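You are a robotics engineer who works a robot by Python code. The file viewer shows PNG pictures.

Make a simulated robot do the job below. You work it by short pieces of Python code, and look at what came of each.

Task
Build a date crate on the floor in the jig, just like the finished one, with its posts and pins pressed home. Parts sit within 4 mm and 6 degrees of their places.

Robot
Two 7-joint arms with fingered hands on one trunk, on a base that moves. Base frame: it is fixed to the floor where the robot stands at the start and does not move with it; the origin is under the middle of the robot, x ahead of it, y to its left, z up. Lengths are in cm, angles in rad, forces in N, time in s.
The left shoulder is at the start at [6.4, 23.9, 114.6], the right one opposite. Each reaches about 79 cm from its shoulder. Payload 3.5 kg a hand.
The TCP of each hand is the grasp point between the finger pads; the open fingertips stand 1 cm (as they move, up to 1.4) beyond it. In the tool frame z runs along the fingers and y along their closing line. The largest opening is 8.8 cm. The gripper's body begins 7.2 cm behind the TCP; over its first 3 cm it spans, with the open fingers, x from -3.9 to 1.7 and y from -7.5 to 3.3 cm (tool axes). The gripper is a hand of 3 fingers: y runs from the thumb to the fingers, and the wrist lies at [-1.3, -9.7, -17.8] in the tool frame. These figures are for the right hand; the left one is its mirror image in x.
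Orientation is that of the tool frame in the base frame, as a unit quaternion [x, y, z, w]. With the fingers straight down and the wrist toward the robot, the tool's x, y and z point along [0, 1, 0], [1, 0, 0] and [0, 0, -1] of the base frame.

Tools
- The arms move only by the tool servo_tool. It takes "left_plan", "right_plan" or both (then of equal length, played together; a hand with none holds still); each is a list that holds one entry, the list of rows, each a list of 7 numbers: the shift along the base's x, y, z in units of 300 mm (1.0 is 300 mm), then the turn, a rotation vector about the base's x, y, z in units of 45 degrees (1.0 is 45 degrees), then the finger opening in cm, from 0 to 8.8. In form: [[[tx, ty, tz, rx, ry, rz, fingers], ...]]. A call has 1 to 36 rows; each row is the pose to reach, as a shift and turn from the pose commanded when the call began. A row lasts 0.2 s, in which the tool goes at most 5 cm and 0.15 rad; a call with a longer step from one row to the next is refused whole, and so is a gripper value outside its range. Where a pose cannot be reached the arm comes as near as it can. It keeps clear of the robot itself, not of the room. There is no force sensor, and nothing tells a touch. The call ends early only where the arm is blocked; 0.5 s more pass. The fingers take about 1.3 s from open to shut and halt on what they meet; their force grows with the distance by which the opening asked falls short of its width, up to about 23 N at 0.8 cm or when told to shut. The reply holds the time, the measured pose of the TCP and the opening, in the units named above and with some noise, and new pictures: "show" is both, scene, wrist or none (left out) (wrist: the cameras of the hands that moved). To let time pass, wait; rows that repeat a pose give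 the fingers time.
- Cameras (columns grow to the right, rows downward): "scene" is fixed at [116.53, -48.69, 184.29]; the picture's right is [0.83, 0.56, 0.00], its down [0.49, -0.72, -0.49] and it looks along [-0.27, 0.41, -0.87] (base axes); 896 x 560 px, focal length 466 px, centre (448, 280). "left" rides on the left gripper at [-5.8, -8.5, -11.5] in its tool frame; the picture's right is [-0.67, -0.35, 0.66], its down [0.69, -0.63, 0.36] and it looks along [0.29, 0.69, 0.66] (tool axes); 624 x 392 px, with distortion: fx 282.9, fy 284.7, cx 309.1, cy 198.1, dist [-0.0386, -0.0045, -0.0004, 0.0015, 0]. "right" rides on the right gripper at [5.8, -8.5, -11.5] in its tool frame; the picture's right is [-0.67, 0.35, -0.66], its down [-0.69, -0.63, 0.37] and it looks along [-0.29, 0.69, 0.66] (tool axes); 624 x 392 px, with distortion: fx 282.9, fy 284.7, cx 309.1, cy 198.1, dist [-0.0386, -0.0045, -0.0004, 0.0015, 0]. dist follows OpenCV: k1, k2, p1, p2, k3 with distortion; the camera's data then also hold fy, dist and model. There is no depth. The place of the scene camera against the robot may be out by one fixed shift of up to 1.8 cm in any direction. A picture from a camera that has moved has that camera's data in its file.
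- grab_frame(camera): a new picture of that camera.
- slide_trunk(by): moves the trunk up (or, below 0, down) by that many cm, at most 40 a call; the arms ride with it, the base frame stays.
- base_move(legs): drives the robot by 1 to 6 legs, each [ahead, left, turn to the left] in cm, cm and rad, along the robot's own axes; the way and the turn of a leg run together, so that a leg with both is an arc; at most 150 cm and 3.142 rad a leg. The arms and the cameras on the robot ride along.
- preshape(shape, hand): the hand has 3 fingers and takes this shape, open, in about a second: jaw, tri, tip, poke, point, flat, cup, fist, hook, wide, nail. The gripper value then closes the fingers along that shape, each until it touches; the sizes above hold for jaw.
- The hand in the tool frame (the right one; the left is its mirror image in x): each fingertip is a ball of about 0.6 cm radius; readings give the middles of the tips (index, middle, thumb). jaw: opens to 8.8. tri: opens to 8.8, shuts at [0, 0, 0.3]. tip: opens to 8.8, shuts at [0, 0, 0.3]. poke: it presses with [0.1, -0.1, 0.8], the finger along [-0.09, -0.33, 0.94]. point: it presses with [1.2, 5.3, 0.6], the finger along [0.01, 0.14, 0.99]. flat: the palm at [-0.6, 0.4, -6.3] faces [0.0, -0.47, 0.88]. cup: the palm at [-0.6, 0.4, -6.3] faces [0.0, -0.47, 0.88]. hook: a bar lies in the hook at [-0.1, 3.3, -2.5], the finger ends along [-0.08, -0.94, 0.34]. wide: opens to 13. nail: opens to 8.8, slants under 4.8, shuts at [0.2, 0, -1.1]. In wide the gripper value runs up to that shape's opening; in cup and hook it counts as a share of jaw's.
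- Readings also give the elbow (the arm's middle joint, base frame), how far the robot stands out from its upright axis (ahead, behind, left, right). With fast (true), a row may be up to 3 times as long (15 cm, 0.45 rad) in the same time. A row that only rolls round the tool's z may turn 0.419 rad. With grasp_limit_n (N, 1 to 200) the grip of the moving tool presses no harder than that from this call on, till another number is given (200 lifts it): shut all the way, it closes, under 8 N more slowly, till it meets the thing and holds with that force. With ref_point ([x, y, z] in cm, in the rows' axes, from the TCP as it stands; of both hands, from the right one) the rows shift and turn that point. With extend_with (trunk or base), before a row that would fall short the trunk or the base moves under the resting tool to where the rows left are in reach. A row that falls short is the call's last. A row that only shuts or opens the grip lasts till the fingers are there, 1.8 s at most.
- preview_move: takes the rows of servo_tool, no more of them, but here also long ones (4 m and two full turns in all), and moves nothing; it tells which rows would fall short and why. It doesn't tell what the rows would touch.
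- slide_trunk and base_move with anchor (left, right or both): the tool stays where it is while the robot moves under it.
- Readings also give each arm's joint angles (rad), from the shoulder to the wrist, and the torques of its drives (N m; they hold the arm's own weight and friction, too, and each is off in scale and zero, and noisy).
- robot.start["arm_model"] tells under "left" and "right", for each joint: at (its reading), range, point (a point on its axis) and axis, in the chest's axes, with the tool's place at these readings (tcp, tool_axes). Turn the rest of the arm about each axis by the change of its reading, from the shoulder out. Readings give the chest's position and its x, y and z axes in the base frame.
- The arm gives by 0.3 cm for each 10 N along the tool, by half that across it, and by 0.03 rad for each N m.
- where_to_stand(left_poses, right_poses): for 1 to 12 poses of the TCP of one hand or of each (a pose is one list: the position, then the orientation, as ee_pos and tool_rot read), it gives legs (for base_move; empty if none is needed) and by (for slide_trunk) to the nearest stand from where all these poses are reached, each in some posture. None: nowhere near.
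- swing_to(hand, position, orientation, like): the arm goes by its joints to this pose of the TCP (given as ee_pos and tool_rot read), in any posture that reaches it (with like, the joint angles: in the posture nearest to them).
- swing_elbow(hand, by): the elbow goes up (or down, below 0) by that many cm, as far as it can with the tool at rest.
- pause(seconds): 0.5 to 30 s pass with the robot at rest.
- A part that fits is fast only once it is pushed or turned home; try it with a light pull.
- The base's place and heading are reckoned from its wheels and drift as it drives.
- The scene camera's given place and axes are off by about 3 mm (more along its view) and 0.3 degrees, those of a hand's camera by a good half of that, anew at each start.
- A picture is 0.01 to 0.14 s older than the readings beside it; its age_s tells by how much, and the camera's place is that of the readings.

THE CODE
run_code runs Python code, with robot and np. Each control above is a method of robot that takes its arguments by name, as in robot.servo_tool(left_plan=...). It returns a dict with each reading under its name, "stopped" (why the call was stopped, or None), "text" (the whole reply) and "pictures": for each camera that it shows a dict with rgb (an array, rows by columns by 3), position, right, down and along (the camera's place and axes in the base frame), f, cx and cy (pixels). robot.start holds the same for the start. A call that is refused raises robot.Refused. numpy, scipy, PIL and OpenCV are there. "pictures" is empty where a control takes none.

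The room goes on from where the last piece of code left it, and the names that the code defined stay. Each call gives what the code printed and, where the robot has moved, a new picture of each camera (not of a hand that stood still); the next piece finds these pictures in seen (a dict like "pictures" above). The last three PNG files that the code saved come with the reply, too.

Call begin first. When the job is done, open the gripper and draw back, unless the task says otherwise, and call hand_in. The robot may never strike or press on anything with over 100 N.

Request:
begin()

```text
The code runs in /workdir/runs/start0.
time_s: 0.0
left_ee_pos: [43.73, 34.35, 106.87]
left_tool_rot: [0.711, 0.704, 0.003, -0.001]
left_grip_width: 8.75
left_shape: jaw
left_fingertips: [[-0.48, 4.87, 0.22], [0.89, 5.01, 0.27], [0.03, -5.0, 0.06]]
left_joint angles: [0.719, 1.662, -0.265, 2.176, 1.82, -1.534, 1.264]
left_joint torques: [9.67, 8.3, 5.39, -2.57, -0.27, -0.06, 0.12]
left_elbow: [13.92, 52.78, 119.23]
right_ee_pos: [40.17, -3.12, 110.41]
right_tool_rot: [0.706, 0.708, 0.001, 0.001]
right_grip_width: 8.71
right_shape: jaw
right_fingertips: [[0.51, 4.99, 0.21], [-0.88, 4.96, 0.36], [0.06, -5.01, 0.09]]
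right_joint angles: [2.023, 0.908, -1.316, 2.18, -2.372, 1.892, -2.014]
right_joint torques: [8.95, 3.44, 6.23, -2.23, -0.31, -0.09, 0.05]
right_elbow: [32.59, -33.9, 129.25]
trunk travel left (down, up): [-22.5, 23.0]
robot x, y, heading: [0.06, -0.01, 0.004]
stands out: [50.2, 23.3, 60.5, 38.6]
chest position: [-0.11, 0.65, 114.93]
chest axes: [[0.9917, -0.0005, -0.1287], [-0.0003, 1.0, -0.0065], [0.1287, 0.0064, 0.9917]]
at 0 s; pictures: scene, right, left
```

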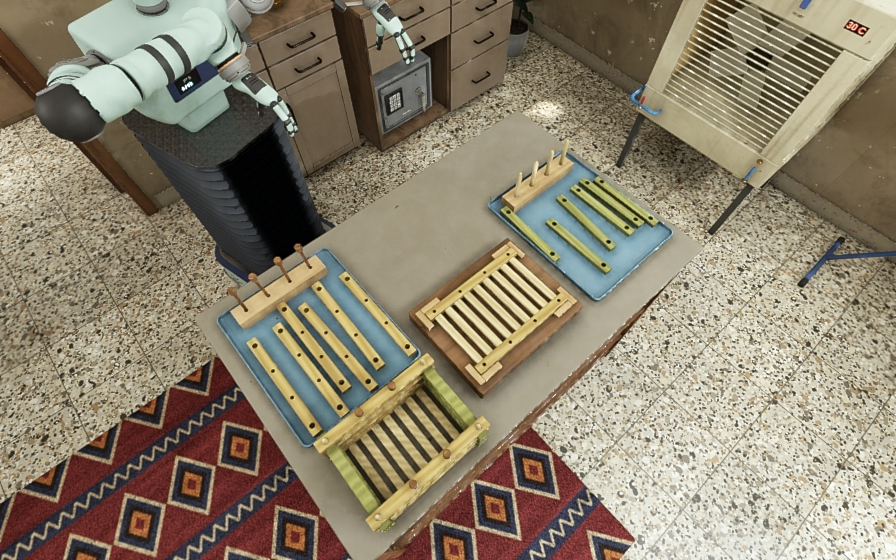

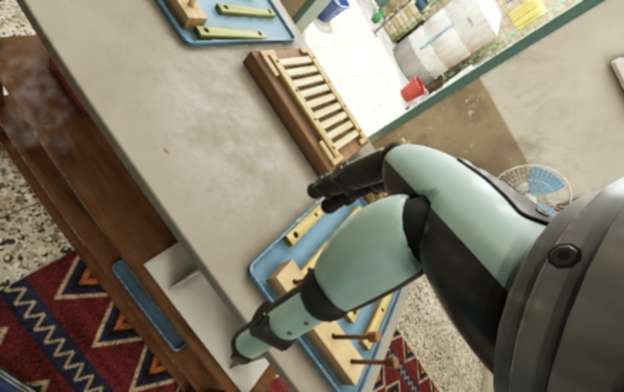

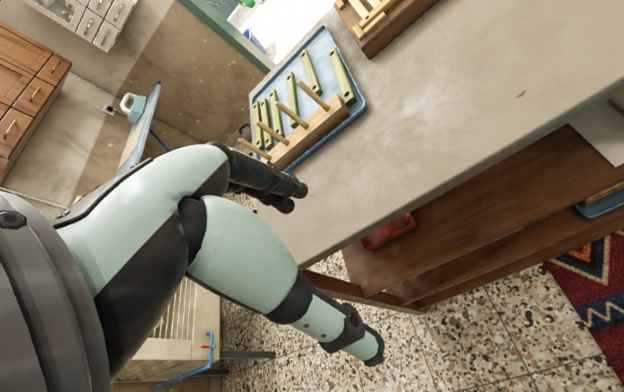

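```python
import numpy as np, cv2
from PIL import Image
print(robot.start.keys())
P=robot.start['pictures']
for k,v in P.items():
    print(k,{a:(b if a!='rgb' else b.shape) for a,b in v.items()})
print(robot.start['arm_model'])
def crop(img,x0,y0,x1,y1,s,name):
    im=Image.fromarray(img[y0:y1,x0:x1]).resize((int((x1-x0)*s),int((y1-y0)*s)),Image.LANCZOS); im.save(name)
sc=P['scene']['rgb']
crop(sc,300,340,510,550,5,'a.png')
crop(sc,390,130,700,410,3.6,'b.png')
crop(sc,200,230,440,460,4.5,'c.png')
```

```text
dict_keys(['stopped', 'text', 'time_s', 'left_ee_pos', 'left_tool_rot', 'left_grip_width', 'left_shape', 'left_fingertips', 'left_joint angles', 'left_joint torques', 'left_elbow', 'right_ee_pos', 'right_tool_rot', 'right_grip_width', 'right_shape', 'right_fingertips', 'right_joint angles', 'right_joint torques', 'right_elbow', 'trunk travel left (down, up)', 'robot x, y, heading', 'stands out', 'chest position', 'chest axes', 'pictures', 'arm_model'])
scene {'position': array([116.53, -48.69, 184.29]), 'right': array([0.8289, 0.5594, 0.    ]), 'down': array([ 0.488, -0.723, -0.489]), 'along': array([-0.2736,  0.4053, -0.8723]), 'f': 465.8, 'cx': 448.0, 'cy': 280.0, 'age_s': 0.116, 'rgb': (560, 896, 3)}
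right {'position': array([ 31.67,   2.71, 121.73]), 'right': array([ 0.3463, -0.6692,  0.6574]), 'down': array([-0.6302, -0.6851, -0.3654]), 'along': array([ 0.6949, -0.2879, -0.6589]), 'f': 282.9, 'cx': 309.1, 'cy': 198.1, 'fy': 284.7, 'dist': array([-0.0386, -0.0045, -0.0004,  0.0015,  0.    ]), 'model': 'radial', 'age_s': 0.052, 'rgb': (392, 624, 3)}
left {'position': array([ 35.23,  28.54, 118.41]), 'right': array([-0.3551, -0.6622, -0.6599]), 'down': array([-0.6223,  0.6941, -0.3617]), 'along': array([ 0.6977,  0.2822, -0.6585]), 'f': 282.9, 'cx': 309.1, 'cy': 198.1, 'fy': 284.7, 'dist': array([-0.0386, -0.0045, -0.0004,  0.0015,  0.    ]), 'model': 'radial', 'age_s': 0.038, 'rgb': (392, 624, 3)}
{'left': {'at': [0.71942, 1.66225, -0.26599, 2.17573, 1.82073, -1.53502, 1.26397], 'range': [[-1.15192, 2.96706], [-0.40143, 2.56563], [-2.56563, 2.56563], [0.03491, 2.51327], [-2.86234, 2.86234], [-2.86234, 2.86234], [-3.00197, 3.00197]], 'point': [[5.26, 16.56, 0.14], [6.57, 23.15, 0.64], [7.81, 32.01, 1.95], [13.3, 52.13, 6.15], [21.16, 47.67, 9.37], [34.04, 33.89, 14.08], [37.84, 33.94, 10.12]], 'axis': [[-0.0025, -0.9534, -0.3016], [0.7593, -0.1981, 0.6199], [-0.1372, -0.9799, -0.1451], [0.4142, 0.0763, -0.907], [-0.6622, 0.709, -0.2427], [-0.9438, -0.25, -0.216], [-0.6926, -0.0092, 0.7213]], 'slides': [False, False, False, False, False, False, False], 'tcp': [45.76, 32.86, -2.44], 'tool_axes': [[0.0076, 0.9998, 0.02], [0.9929, -0.0099, 0.1188], [0.119, 0.019, -0.9927]]}, 'right': {'at': [2.02319, 0.90687, -1.31598, 2.17992, -2.37243, 1.89159, -2.01463], 'range': [[-1.15192, 2.96706], [-0.40143, 2.56563], [-2.56563, 2.56563], [0.03491, 2.51327], [-2.86234, 2.86234], [-2.86234, 2.86234], [-3.00197, 3.00197]], 'point': [[5.29, -18.04, -0.08], [7.12, -23.95, 2.6], [13.85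, -27.93, 7.12], [30.67, -34.65, 18.28], [32.08, -25.17, 18.8], [29.98, -5.97, 16.64], [33.79, -5.92, 12.68]], 'axis': [[0.0041, -0.9572, 0.2894], [0.4277, -0.2599, -0.8657], [0.7448, -0.4413, 0.5005], [-0.543, 0.035, 0.839], [-0.1081, 0.9879, -0.1112], [-0.2178, 0.3814, -0.8984], [0.6928, 0.0086, -0.7211]], 'slides': [False, False, False, False, False, False, False], 'tcp': [41.72, -4.51, 0.16], 'tool_axes': [[-0.001, 1.0, 0.0109], [0.9929, -0.0003, 0.1193], [0.1193, 0.0109, -0.9928]]}}
at 0 s; pictures: a.png, b.png, c.png
```

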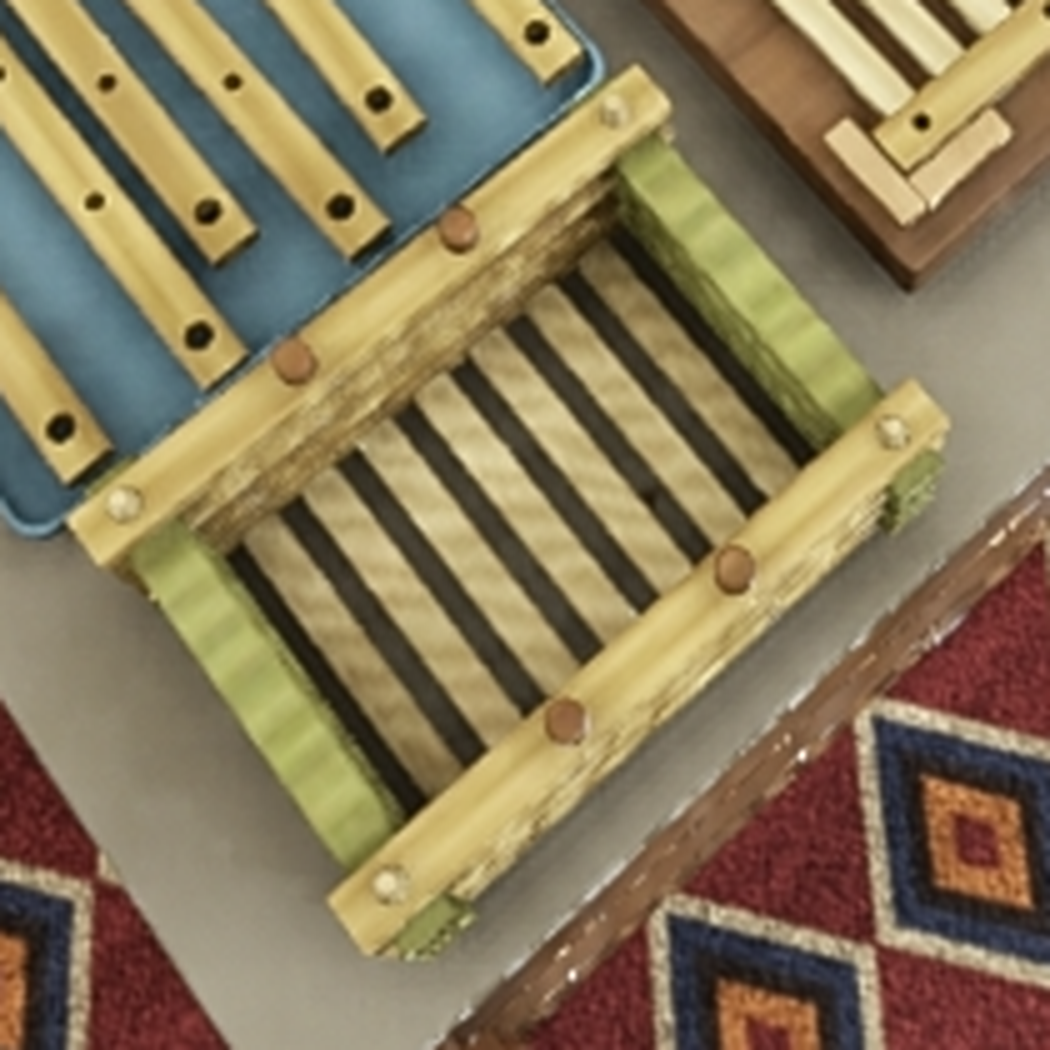

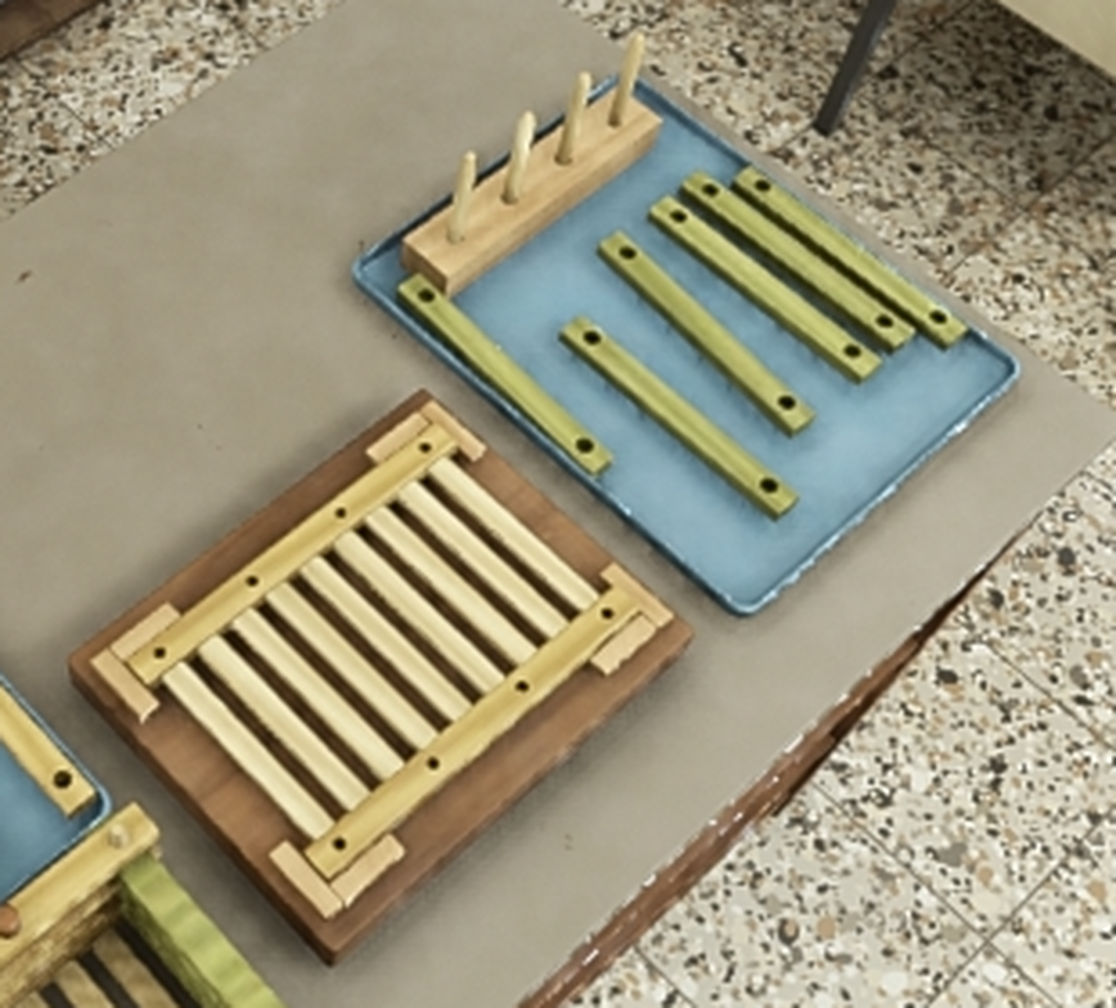

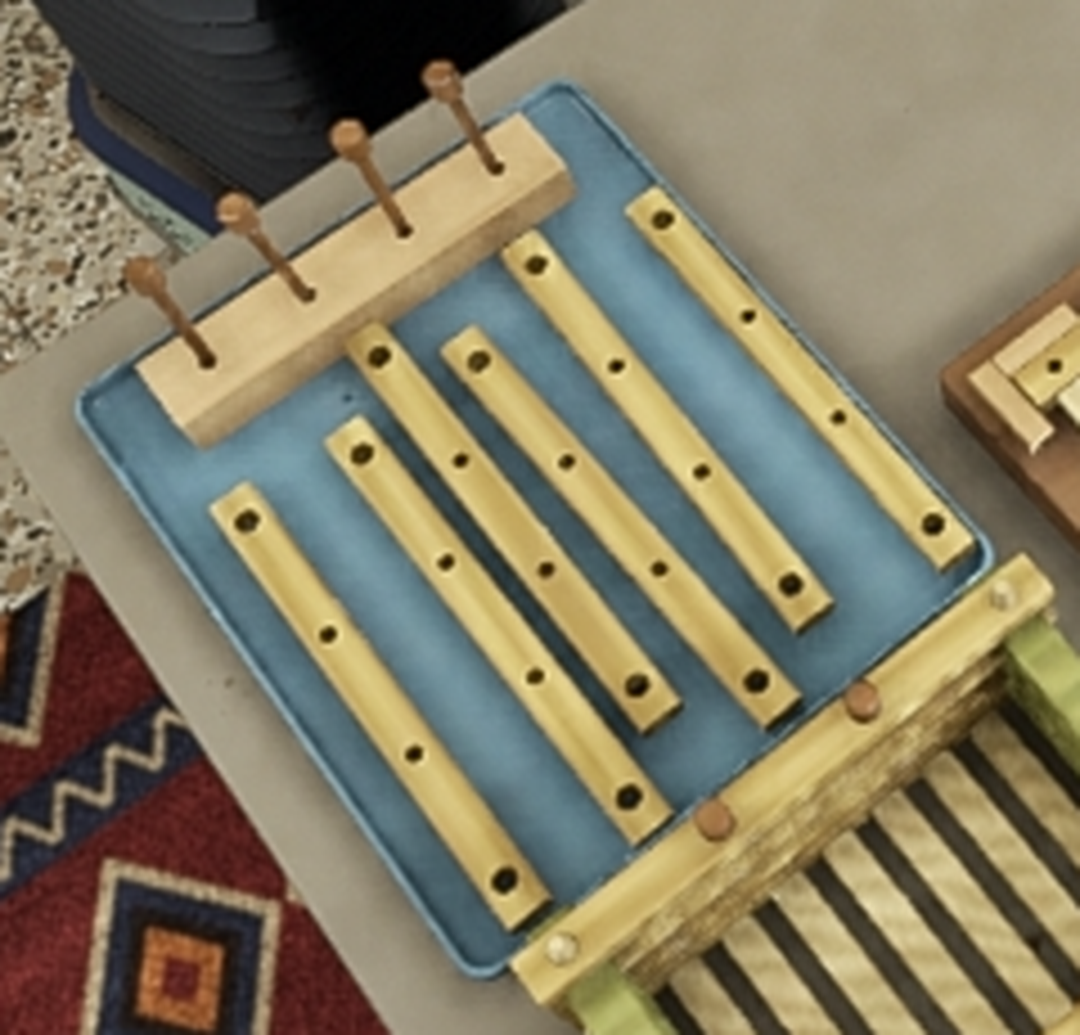

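```python
lib = r'''
import numpy as np, cv2, pickle, time
from PIL import Image, ImageDraw
from scipy.spatial.transform import Rotation as Rot
from scipy.optimize import least_squares
np.set_printoptions(precision=3, suppress=True, linewidth=160)
def KD(c):
    K=np.array([[c['f'],0,c['cx']],[0,c.get('fy',c['f']),c['cy']],[0,0,1.]])
    D=np.array(c.get('dist',np.zeros(5)),float)
    return K,D
def camR(c):
    M=np.array([c['right'],c['down'],c['along']],float).T
    U,_,Vt=np.linalg.svd(M); return U@Vt
def ray(c,u,v):
    K,D=KD(c)
    n=cv2.undistortPoints(np.array([[[u,v]]],float),K,D)[0,0]
    d=camR(c)@np.array([n[0],n[1],1.]); return np.array(c['position'],float), d/np.linalg.norm(d)
def onz(c,u,v,z):
    o,d=ray(c,u,v); return o+d*(z-o[2])/d[2]
def proj(c,p):
    K,D=KD(c); p=np.asarray(p,float); sh=p.shape; p=p.reshape(-1,3)
    q=(p-np.array(c['position']))@camR(c)
    x=q[:,0]/q[:,2]; y=q[:,1]/q[:,2]; r2=x*x+y*y
    k=1+D[0]*r2+D[1]*r2*r2
    xd=x*k+2*D[2]*x*y+D[3]*(r2+2*x*x); yd=y*k+D[2]*(r2+2*y*y)+2*D[3]*x*y
    o=np.stack([K[0,0]*xd+K[0,2],K[1,1]*yd+K[1,2]],1)
    o[(q[:,2]<=0)|(r2>4)]=-1e4
    return o.reshape(sh[:-1]+(2,))
def tri(obs):
    A=np.zeros((3,3)); b=np.zeros(3)
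    for c,u,v in obs:
        o,d=ray(c,u,v); M=np.eye(3)-np.outer(d,d); A+=M; b+=M@o
    p=np.linalg.solve(A,b)
    return p,[np.round(proj(c,p)-[u,v],1) for c,u,v in obs]
def crop(img,x0,y0,x1,y1,s,name=None,marks=None,grid=0):
    if isinstance(img,dict): img=img['rgb']
    x0,y0,x1,y1=[int(round(a)) for a in (x0,y0,x1,y1)]
    im=Image.fromarray(img).crop((x0,y0,x1,y1)).resize((int((x1-x0)*s),int((y1-y0)*s)),Image.BICUBIC)
    d=ImageDraw.Draw(im)
    if grid:
        for x in range((x0//grid+1)*grid,x1,grid):
            X=(x-x0+.5)*s; d.line([X,0,X,8],fill=(255,0,0)); d.text((X+2,8),str(x),fill=(255,0,0))
        for y in range((y0//grid+1)*grid,y1,grid):
            Y=(y-y0+.5)*s; d.line([0,Y,8,Y],fill=(255,0,0)); d.text((10,Y-5),str(y),fill=(255,0,0))
    if marks is not None:
        for m in marks:
            X=(m[0]-x0+.5)*s; Y=(m[1]-y0+.5)*s
            d.line([X-4,Y,X+4,Y],fill=(255,0,255)); d.line([X,Y-4,X,Y+4],fill=(255,0,255))
    if name: im.save(name)
    return im
def ortho(c,z,x0,x1,y0,y1,s=20,name=None,grid=5,marks=None):
    # top view: picture up = +x, picture left = +y
    xs=x1-(np.arange(int((x1-x0)*s))+.5)/s; ys=y1-(np.arange(int((y1-y0)*s))+.5)/s
    X,Y=np.meshgrid(xs,ys,indexing='ij')
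    uv=proj(c,np.stack([X,Y,np.full_like(X,z)],-1)).astype(np.float32)
    a=cv2.remap(c['rgb'],uv[...,0],uv[...,1],cv2.INTER_CUBIC)
    if name is None and grid==0: return a
    im=Image.fromarray(a); d=ImageDraw.Draw(im)
    if grid:
        for x in np.arange(np.ceil(x0/grid)*grid,x1,grid):
            r=(x1-x)*s; d.line([0,r,10,r],fill=(255,0,0)); d.text((12,r-5),'%g'%x,fill=(255,0,0))
        for y in np.arange(np.ceil(y0/grid)*grid,y1,grid):
            r=(y1-y)*s; d.line([r,0,r,10],fill=(255,0,0)); d.text((r-5,12),'%g'%y,fill=(255,0,0))
    if marks is not None:
        for m in marks:
            X=(y1-m[1])*s; Y=(x1-m[0])*s
            d.line([X-5,Y,X+5,Y],fill=(255,0,255)); d.line([X,Y-5,X,Y+5],fill=(255,0,255))
    if name: im.save(name)
    return im
def tile(ims,name,cols=2):
    w=max(i.size[0] for i in ims); h=max(i.size[1] for i in ims); rows=(len(ims)+cols-1)//cols
    o=Image.new('RGB',(w*cols,h*rows))
    for k,i in enumerate(ims): o.paste(i,((k%cols)*w,(k//cols)*h))
    o.save(name)
'''
open('lib1.py','w').write(lib); exec(lib)
crop(P['right'],140,0,420,200,4,'a.png',grid=20)
crop(P['left'],220,0,460,190,4,'b.png',grid=20)
```

```text
at 0 s; pictures: a.png, b.png
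```

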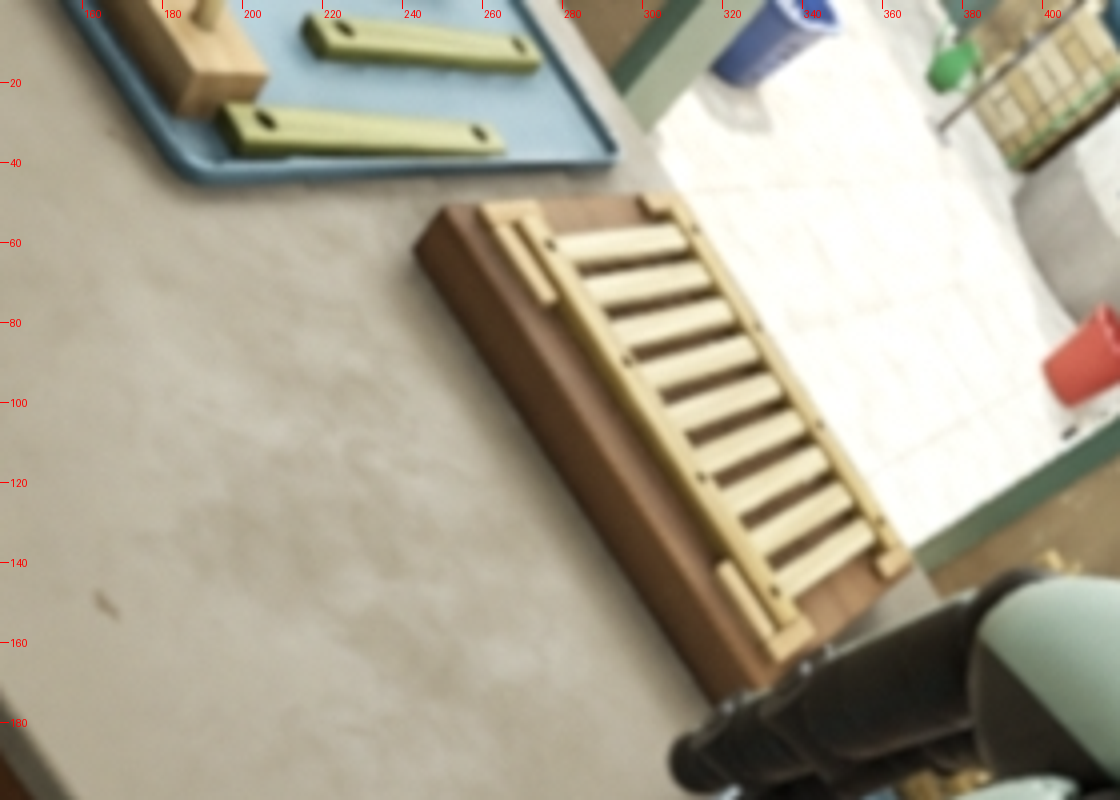

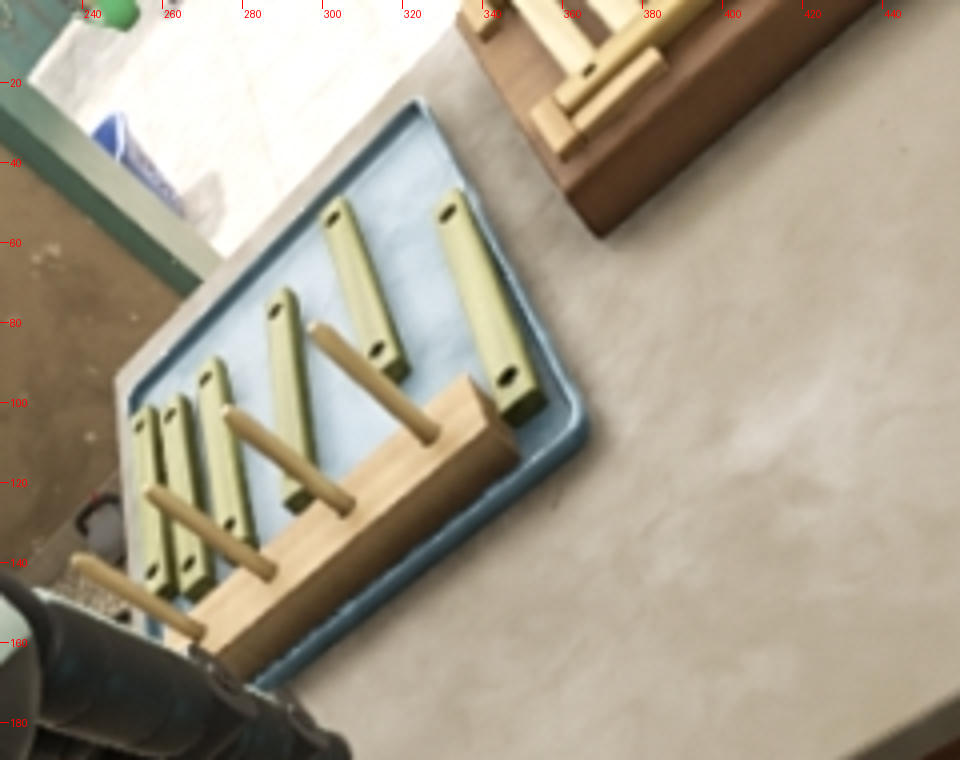

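```python
S=P['scene'];R_=P['right'];L_=P['left']
def sb(x,y): return (390+x/3.6-.5,130+y/3.6-.5)
def ra(x,y): return (140+x/4-.5,y/4-.5)
def lb(x,y): return (220+x/4-.5,y/4-.5)
print('green1 near',tri([(S,*sb(427,295)),(R_,*ra(266,121)),(L_,*lb(507,377))]))
print('green1 far',tri([(S,*sb(585,446)),(R_,*ra(480,133)),(L_,*lb(448,213))]))
print('green2 near',tri([(S,*sb(592,337)),(R_,*ra(345,28)),(L_,*lb(377,349))]))
print('jig NL',tri([(S,*sb(425,447)),(R_,*ra(551,245)),(L_,*lb(589,69))]))
print('jig NR',tri([(S,*sb(160,653)),(R_,*ra(775,593))]))
print('jig FL',tri([(S,*sb(607,613)),(R_,*ra(694,229))]))
print('jig FR',tri([(S,*sb(339,844)),(R_,*ra(880,521))]))
print('post1 top',tri([(S,*sb(471,155)),(L_,*lb(314,327))]))
print('post1 base',tri([(S,*sb(457,238)),(L_,*lb(432,438))]))
print('spot',tri([(S,*sb(24,276)),(R_,*ra(106,604))]))
```

```text
green1 near (array([86.346, 24.876, 82.679]), [array([-0.8,  1.5]), array([-0.8, -3.5]), array([0.9, 0. ])])
green1 far (array([102.524,  19.708,  82.578]), [array([-0.8,  1.2]), array([-0.2, -2.4]), array([0.8, 0.2])])
green2 near (array([98.485, 28.361, 82.654]), [array([-0.9,  1.6]), array([-0.4, -3.1]), array([0.6, 0.2])])
jig NL (array([93.881, 11.009, 86.208]), [array([-0.8,  1.2]), array([-0.1, -2.6]), array([1. , 0.2])])
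jig NR (array([ 87.497, -11.947,  85.93 ]), [array([-1. ,  0.7]), array([-0.4, -1.2])])
jig FL (array([110.192,   6.675,  85.868]), [array([-1.2,  1.4]), array([-0.3, -1.7])])
jig FR (array([103.915, -16.322,  85.76 ]), [array([-0.9,  0.7]), array([-0.2, -0.9])])
post1 top (array([85.712, 29.856, 93.417]), [array([-0.6,  0.7]), array([-1.3,  0.2])])
post1 base (array([85.864, 29.932, 84.349]), [array([-0.6,  0.5]), array([-1. ,  0.2])])
spot (array([58.96 , 10.434, 81.085]), [array([-0.7,  0.7]), array([-0.7, -1.7])])
at 0 s; pictures: none, as the robot has not moved
```

```python
ortho(S,82.5,35,135,-65,70,8,'a.png',grid=10)
ortho(S,86,80,120,-25,20,22,'b.png',grid=5)
ortho(S,94,80,120,-60,-15,22,'c.png',grid=5)
print(robot.start['text'])
```

```text
time_s: 0.0
left_ee_pos: [43.73, 34.35, 106.87]
left_tool_rot: [0.711, 0.704, 0.003, -0.001]
left_grip_width: 8.75
left_shape: jaw
left_fingertips: [[-0.48, 4.87, 0.22], [0.89, 5.01, 0.27], [0.03, -5.0, 0.06]]
left_joint angles: [0.719, 1.662, -0.265, 2.176, 1.82, -1.534, 1.264]
left_joint torques: [9.67, 8.3, 5.39, -2.57, -0.27, -0.06, 0.12]
left_elbow: [13.92, 52.78, 119.23]
right_ee_pos: [40.17, -3.12, 110.41]
right_tool_rot: [0.706, 0.708, 0.001, 0.001]
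right_grip_width: 8.71
right_shape: jaw
right_fingertips: [[0.51, 4.99, 0.21], [-0.88, 4.96, 0.36], [0.06, -5.01, 0.09]]
right_joint angles: [2.023, 0.908, -1.316, 2.18, -2.372, 1.892, -2.014]
right_joint torques: [8.95, 3.44, 6.23, -2.23, -0.31, -0.09, 0.05]
right_elbow: [32.59, -33.9, 129.25]
trunk travel left (down, up): [-22.5, 23.0]
robot x, y, heading: [0.06, -0.01, 0.004]
stands out: [50.2, 23.3, 60.5, 38.6]
chest position: [-0.11, 0.65, 114.93]
chest axes: [[0.9917, -0.0005, -0.1287], [-0.0003, 1.0, -0.0065], [0.1287, 0.0064, 0.9917]]
at 0 s; pictures: a.png, b.png, c.png
```

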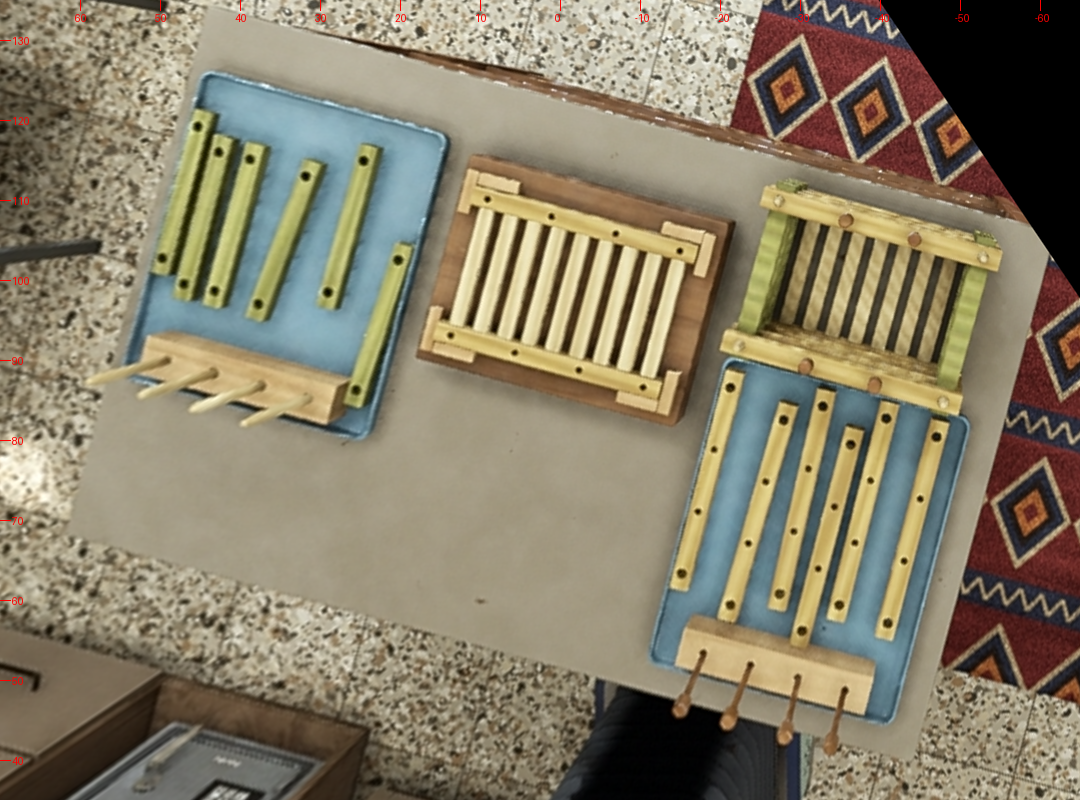

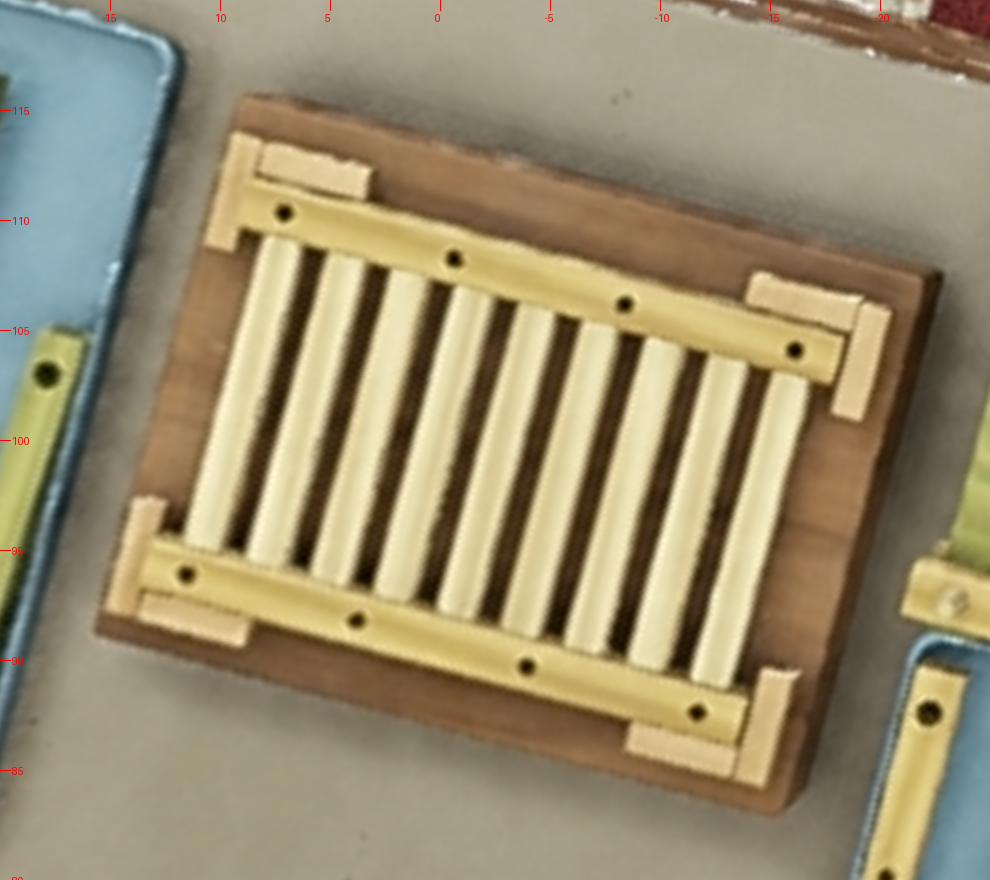

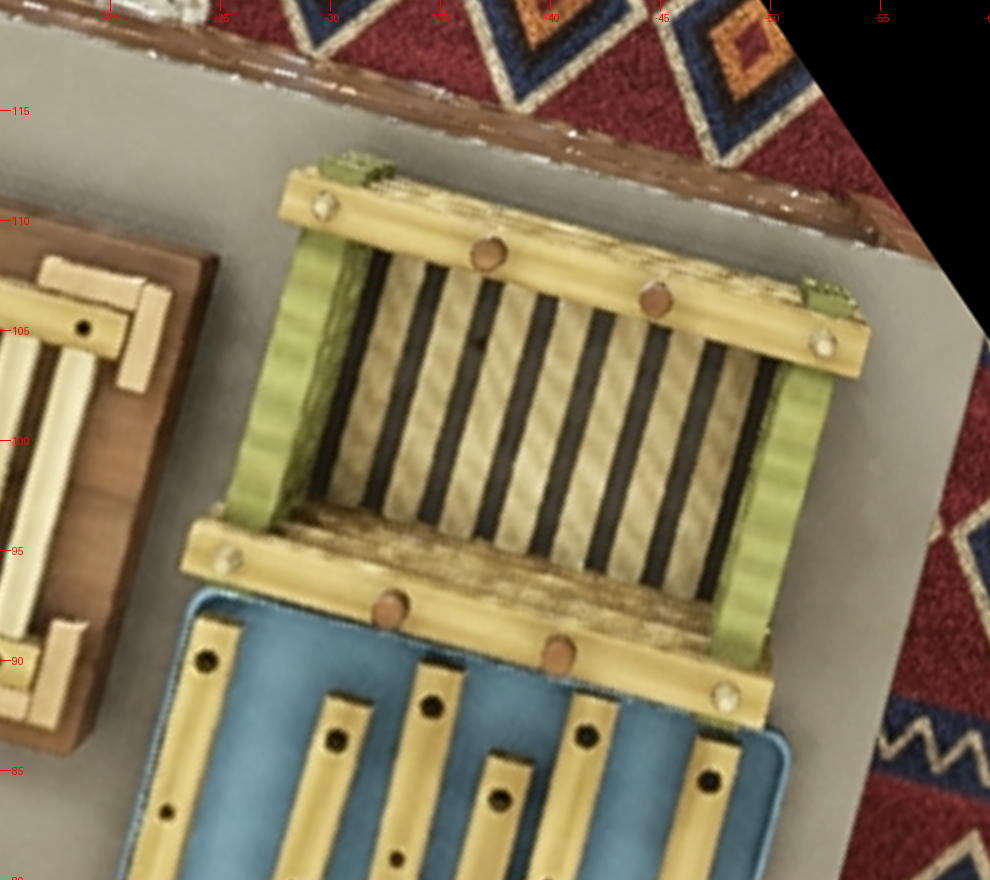

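```python
def Rdown(yaw):
    # yaw = direction (deg) of the tool's y (thumb->fingers) in the base frame
    a=np.radians(yaw); y=np.array([np.cos(a),np.sin(a),0]); z=np.array([0,0,-1.]); x=np.cross(y,z)
    return np.array([x,y,z]).T
def Q(R): return [float(a) for a in Rot.from_matrix(R).as_quat()]
def pose(p,R): return [float(a) for a in p]+Q(R)
H=[(93.9,11.2),(87.6,-11.9),(110.3,6.8),(104,-16.3)]
for yaw in (-15,30,75):
    r=robot.where_to_stand(right_poses=[pose((*h,z),Rdown(yaw)) for h in H for z in (88,103)])
    print(yaw,r['text'])
for yaw in (-15,-60,-105):
    r=robot.where_to_stand(left_poses=[pose((*h,z),Rdown(yaw)) for h in H for z in (88,103)])
    print(yaw,r['text'])
print(r)
```

```text
-15 legs: [[22.5, 0.0, 0.0], [0.0, 0.0, 1.047]]
by: -10.0
30 legs: None
by: None
75 legs: None
by: None
-15 legs: [[30.0, 30.0, 0.0], [0.0, 0.0, -1.571]]
by: -10.0
-60 legs: None
by: None
-105 legs: None
by: None
{'stopped': None, 'text': 'legs: None\nby: None', 'legs': None, 'by': None, 'pictures': {}}
at 0 s; pictures: scene
```

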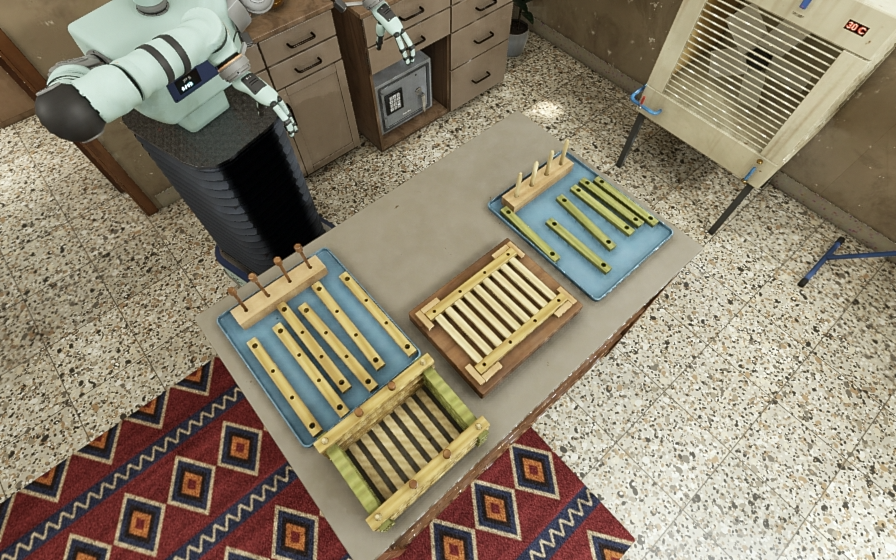

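```python
ims=[ortho(c,0,-60,340,-200,200,1.5,grid=50) for c in (S,R_,L_)]
tile(ims,'a.png',3)
for uv in [(298,33),(370,138),(310,47),(450,100),(612,0)]: print(uv,onz(R_,*uv,0))
for uv in [(275,63),(220,18),(265,72)]: print(uv,onz(L_,*uv,0))
for uv in [(801,284),(711,232),(619,166),(157,212),(306,177),(383,150),(507,84)]: print(uv,onz(S,*uv,0))
for uv in [(519,112),(703,250),(195,319),(355,559),(380,556)]: print('table',uv,onz(S,*uv,81))
```

```text
(298, 33) [303.57   39.379   0.   ]
(370, 138) [281.611 -76.786   0.   ]
(310, 47) [304.658  23.27    0.   ]
(450, 100) [ 695.162 -232.424    0.   ]
(612, 0) [-462.148  174.295    0.   ]
(275, 63) [339.288  37.461   0.   ]
(220, 18) [714.707  54.925   0.   ]
(265, 72) [346.189  51.567   0.   ]
(801, 284) [191.965 124.366   0.   ]
(711, 232) [148.85  129.722   0.   ]
(619, 166) [ 94.808 144.177   0.   ]
(157, 212) [-81.968 -11.558   0.   ]
(306, 177) [-36.41   46.487   0.   ]
(383, 150) [-15.068  83.812   0.   ]
(507, 84) [ 13.145 167.088   0.   ]
table (519, 112) [68.556 62.828 81.   ]
table (703, 250) [134.805  44.445  81.   ]
table (195, 319) [ 39.288 -44.062  81.   ]
table (355, 559) [103.519 -61.052  81.   ]
table (380, 556) [107.158 -58.002  81.   ]
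at 0 s; pictures: a.png
```

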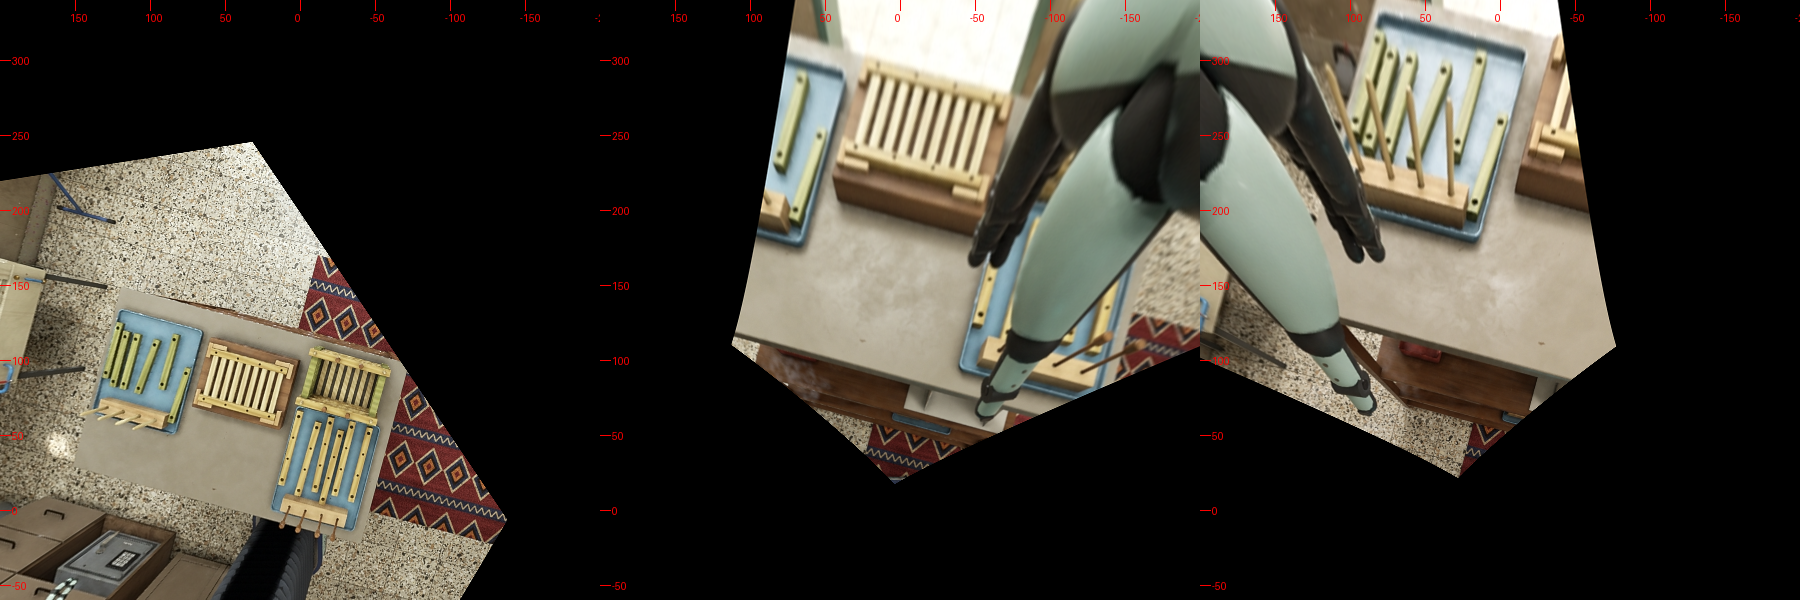

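```python
lib2 = r'''
ST={'r':robot.start}
def upd(r):
    if 'left_ee_pos' in r: ST['r']=r
    if r.get('stopped'): print('STOPPED:',r['stopped'])
    return r
def cur(h):
    r=ST['r']; return np.array(r[h+'_ee_pos'],float), Rot.from_quat(r[h+'_tool_rot']).as_matrix()
def Rdown(yaw):
    a=np.radians(yaw); y=np.array([np.cos(a),np.sin(a),0]); z=np.array([0,0,-1.]); x=np.cross(y,z)
    return np.array([x,y,z]).T
def Q(R): return [float(a) for a in Rot.from_matrix(R).as_quat()]
def pose(p,R): return [float(a) for a in p]+Q(R)
def rv(v,deg=None):
    v=np.array(v,float)
    if deg is not None: v=v/np.linalg.norm(v)*np.radians(deg)
    return Rot.from_rotvec(v).as_matrix()
def lg(R): return Rot.from_matrix(R).as_rotvec()
AM=robot.start['arm_model']
def _rod(a,t):
    K=np.array([[0,-a[2],a[1]],[a[2],0,-a[0]],[-a[1],a[0],0]]); return np.eye(3)+np.sin(t)*K+(1-np.cos(t))*K@K
_M={}
for _h in AM:
    m=AM[_h]; ax=np.array(m['axis']); ax/=np.linalg.norm(ax,axis=1)[:,None]
    U_,_,V_=np.linalg.svd(np.array(m['tool_axes']).T)
    _M[_h]=(np.array(m['at']),ax,np.array(m['point']),np.array(m['tcp']),U_@V_,np.array(m['range']))
def fk(h,q,chest=None,full=False):
    at,ax,pt,tcp,TA,rg=_M[h]
    R=np.eye(3); t=np.zeros(3)
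    if chest is not None: t=np.array(chest[0],float); R=np.array(chest[1],float)
    ps=[];As=[]
    for i in range(7):
        ps.append(R@pt[i]+t); As.append(R@ax[i])
        Ri=_rod(ax[i],q[i]-at[i]); t=t+R@(pt[i]-Ri@pt[i]); R=R@Ri
    if full: return R@tcp+t,R@TA,np.array(ps),np.array(As)
    return R@tcp+t,R@TA
def chest(r=None):
    r=r or ST['r']; return np.array(r['chest position'],float),np.array(r['chest axes'],float).T
def ik(h,p,R,q0,ch,it=60,mid=0.0):
    rg=_M[h][5]; q=np.array(q0,float)
    for k in range(it):
        pp,RR,ps,As=fk(h,q,ch,True)
        e=np.r_[(p-pp)/30,lg(R@RR.T)]
        if np.linalg.norm(e)<1e-3 and (mid==0 or k>20): break
        J=np.r_[np.cross(As,pp-ps).T/30,As.T]
        Ji=J.T@np.linalg.inv(J@J.T+1e-3*np.eye(6)); dq=Ji@e
        if mid and k<it-15:
            u=(q-rg.mean(1))/(rg[:,1]-rg[:,0])*2; dq+=(np.eye(7)-Ji@J)@(-mid*u**5)
        n=np.abs(dq).max()
        if n>.3: dq*=.3/n
        q=np.clip(q+dq,rg[:,0]+.03,rg[:,1]-.03)
    pp,RR=fk(h,q,ch)
    return q,np.linalg.norm(p-pp)+30*np.linalg.norm(lg(R@RR.T))
GR={'left':8.8,'right':8.8}
def rows_for(h,wps,step=3.0,astep=.12):
    # wps: list of (pos,R,grip); straight lines from the measured pose
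    p0,R0=cur(h); p,R,g=p0,R0,GR[h]; out=[]
    for w in wps:
        p1=p if w[0] is None else np.array(w[0],float); R1=R if w[1] is None else w[1]; g1=g if len(w)<3 or w[2] is None else w[2]
        st=w[3] if len(w)>3 else step
        dr=lg(R1@R.T); n=max(1,int(np.ceil(max(np.linalg.norm(p1-p)/st,np.linalg.norm(dr)/astep))))
        for k in range(1,n+1):
            out.append((p+(p1-p)*k/n, rv(dr*k/n)@R, g1))
        p,R,g=p1,R1,g1
    return out
def enc(rows,p0,R0): return [[float(a) for a in np.r_[(p-p0)/30,lg(R@R0.T)/(np.pi/4),g]] for p,R,g in rows]
def go(left=None,right=None,step=3.0,astep=.12,show=None,preview=False,quiet=False,**kw):
    plans={h:rows_for(h,w,step,astep) for h,w in (('left',left),('right',right)) if w}
    n=max(len(v) for v in plans.values())
    for v in plans.values(): v+= [v[-1]]*(n-len(v))
    base={h:cur(h) for h in plans}
    if preview:
        k=max(1,int(np.ceil(n/36))); idx=list(range(n-1,-1,-k))[::-1]
        r=robot.preview_move(**{h+'_plan':[enc([v[i] for i in idx],*base[h])] for h,v in plans.items()}); print(r['text']); return r
    for s in range(0,n,36):
        a={h+'_plan':[enc(v[s:s+36],*base[h])] for h,v in plans.items()}
        if show and s+36>=n: a['show']=show
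        r=upd(robot.servo_tool(**a,**kw))
        for h,v in plans.items(): base[h]=v[min(n,s+36)-1][:2]; GR[h]=v[min(n,s+36)-1][2]
        if r.get('stopped'): break
    for h,v in plans.items():
        p,R=cur(h)
        if not quiet: print(h,'at',p,'err',np.round(p-v[-1][0],2),'deg %.2f'%np.degrees(np.linalg.norm(lg(R@v[-1][1].T))),'grip',r[h+'_grip_width'])
    return r
def info():
    r=ST['r']
    for k in ('left_ee_pos','left_joint angles','left_elbow','right_ee_pos','right_joint angles','right_elbow','trunk travel left (down, up)','robot x, y, heading','stands out','chest position','chest axes'): print(k,r[k])
def grab(c):
    r=robot.grab_frame(camera=c); upd(r); d=dict(r['pictures'][c]); d['name']=c
    if c!='scene': d['tool']=cur(c)
    return d
'''
open('lib2.py','w').write(lib2); exec(lib2)
for h in ('left','right'): print(fk(h,robot.start[h+'_joint angles'],chest()),cur(h))
r=upd(robot.slide_trunk(by=-9)); info()
r=upd(robot.slide_trunk(by=19)); info()
r=robot.grab_frame(camera='right'); print(r.keys())
```

```text
(array([ 44.96 ,  33.449, 106.429]), array([[ 0.01 ,  1.   , -0.008],
       [ 1.   , -0.01 ,  0.012],
       [ 0.012, -0.009, -1.   ]])) (array([ 43.73,  34.35, 106.87]), array([[ 0.01 ,  1.   ,  0.003],
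       [ 1.   , -0.01 ,  0.006],
       [ 0.006,  0.003, -1.   ]]))
(array([ 41.296,  -3.92 , 109.752]), array([[ 0.002,  1.   , -0.01 ],
       [ 1.   , -0.002,  0.005],
       [ 0.005, -0.01 , -1.   ]])) (array([ 40.17,  -3.12, 110.41]), array([[-0.003,  1.   ,  0.003],
       [ 1.   ,  0.003,  0.   ],
       [-0.   ,  0.003, -1.   ]]))
left_ee_pos [43.71, 34.28, 97.9]
left_joint angles [0.616, 2.304, -0.288, 2.279, 1.93, -0.852, 1.044]
left_elbow [10.65, 47.0, 123.56]
right_ee_pos [40.01, -3.14, 101.53]
right_joint angles [2.381, 0.97, -1.464, 2.281, -2.175, 1.773, -1.847]
right_elbow [33.85, -33.09, 124.27]
trunk travel left (down, up) [-13.5, 32.0]
robot x, y, heading [0.05, -0.01, 0.004]
stands out [50.2, 24.5, 55.6, 38.6]
chest position [3.84, 0.6, 105.07]
chest axes [[0.9669, -0.0013, -0.2553], [-0.0004, 1.0, -0.0064], [0.2553, 0.0063, 0.9668]]
left_ee_pos [43.79, 34.23, 116.76]
left_joint angles [-0.349, 2.447, 0.274, 1.991, 1.95, -0.632, 0.946]
left_elbow [11.23, 43.23, 146.06]
right_ee_pos [40.04, -3.28, 120.3]
right_joint angles [2.155, 0.895, -1.635, 2.089, -2.145, 1.513, -1.887]
right_elbow [27.22, -32.78, 144.66]
trunk travel left (down, up) [-32.5, 13.0]
robot x, y, heading [0.05, -0.0, 0.004]
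stands out [50.3, 23.3, 51.7, 38.3]
chest position [-3.07, 0.78, 125.05]
chest axes [[0.9994, 0.0002, -0.0354], [-0.0004, 1.0, -0.0063], [0.0354, 0.0063, 0.9994]]
dict_keys(['stopped', 'text', 'taken', 'pictures'])
at 5 s; pictures: scene, right, left
```

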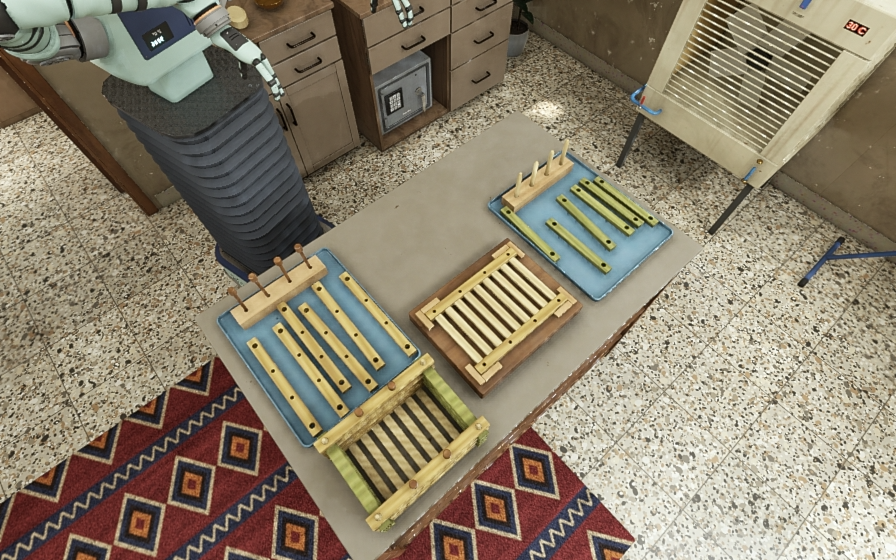

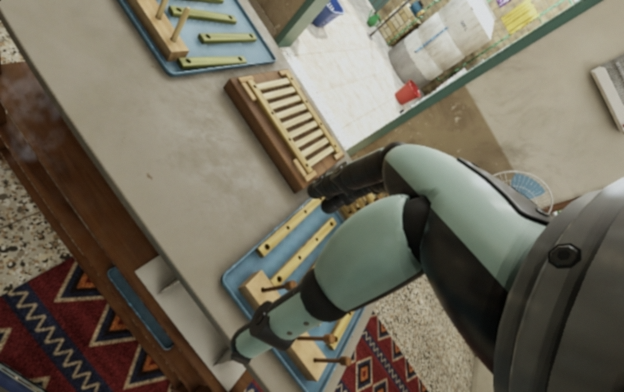

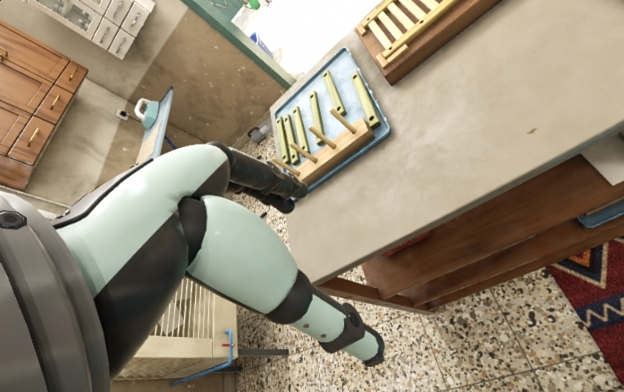

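```python
exec('''
def grab(c):
    r=robot.grab_frame(camera=c); d=dict(r['pictures'][c]); d['name']=c
    if c!='scene': d['tool']=cur(c)
    return d
''')
r=robot.grab_frame(camera='right'); print(r['text'], r['taken'])
V=[]
for k in range(2):
    r=upd(robot.base_move(legs=[[0,0,-np.radians(52.5)]])); print(r['robot x, y, heading'])
    V+= [grab('left'),grab('right')]
tile([Image.fromarray(v['rgb']) for v in V[:2]],'a.png',2)
ims=[ortho(c,0,-150,250,-300,100,1.25,grid=50) for c in V]
tile(ims,'b.png',2)
```

```text
taken 
[-0.18, -0.15, -0.912]
[-0.24, 0.38, -1.837]
at 11 s; pictures: scene, right, left, a.png, b.png
```

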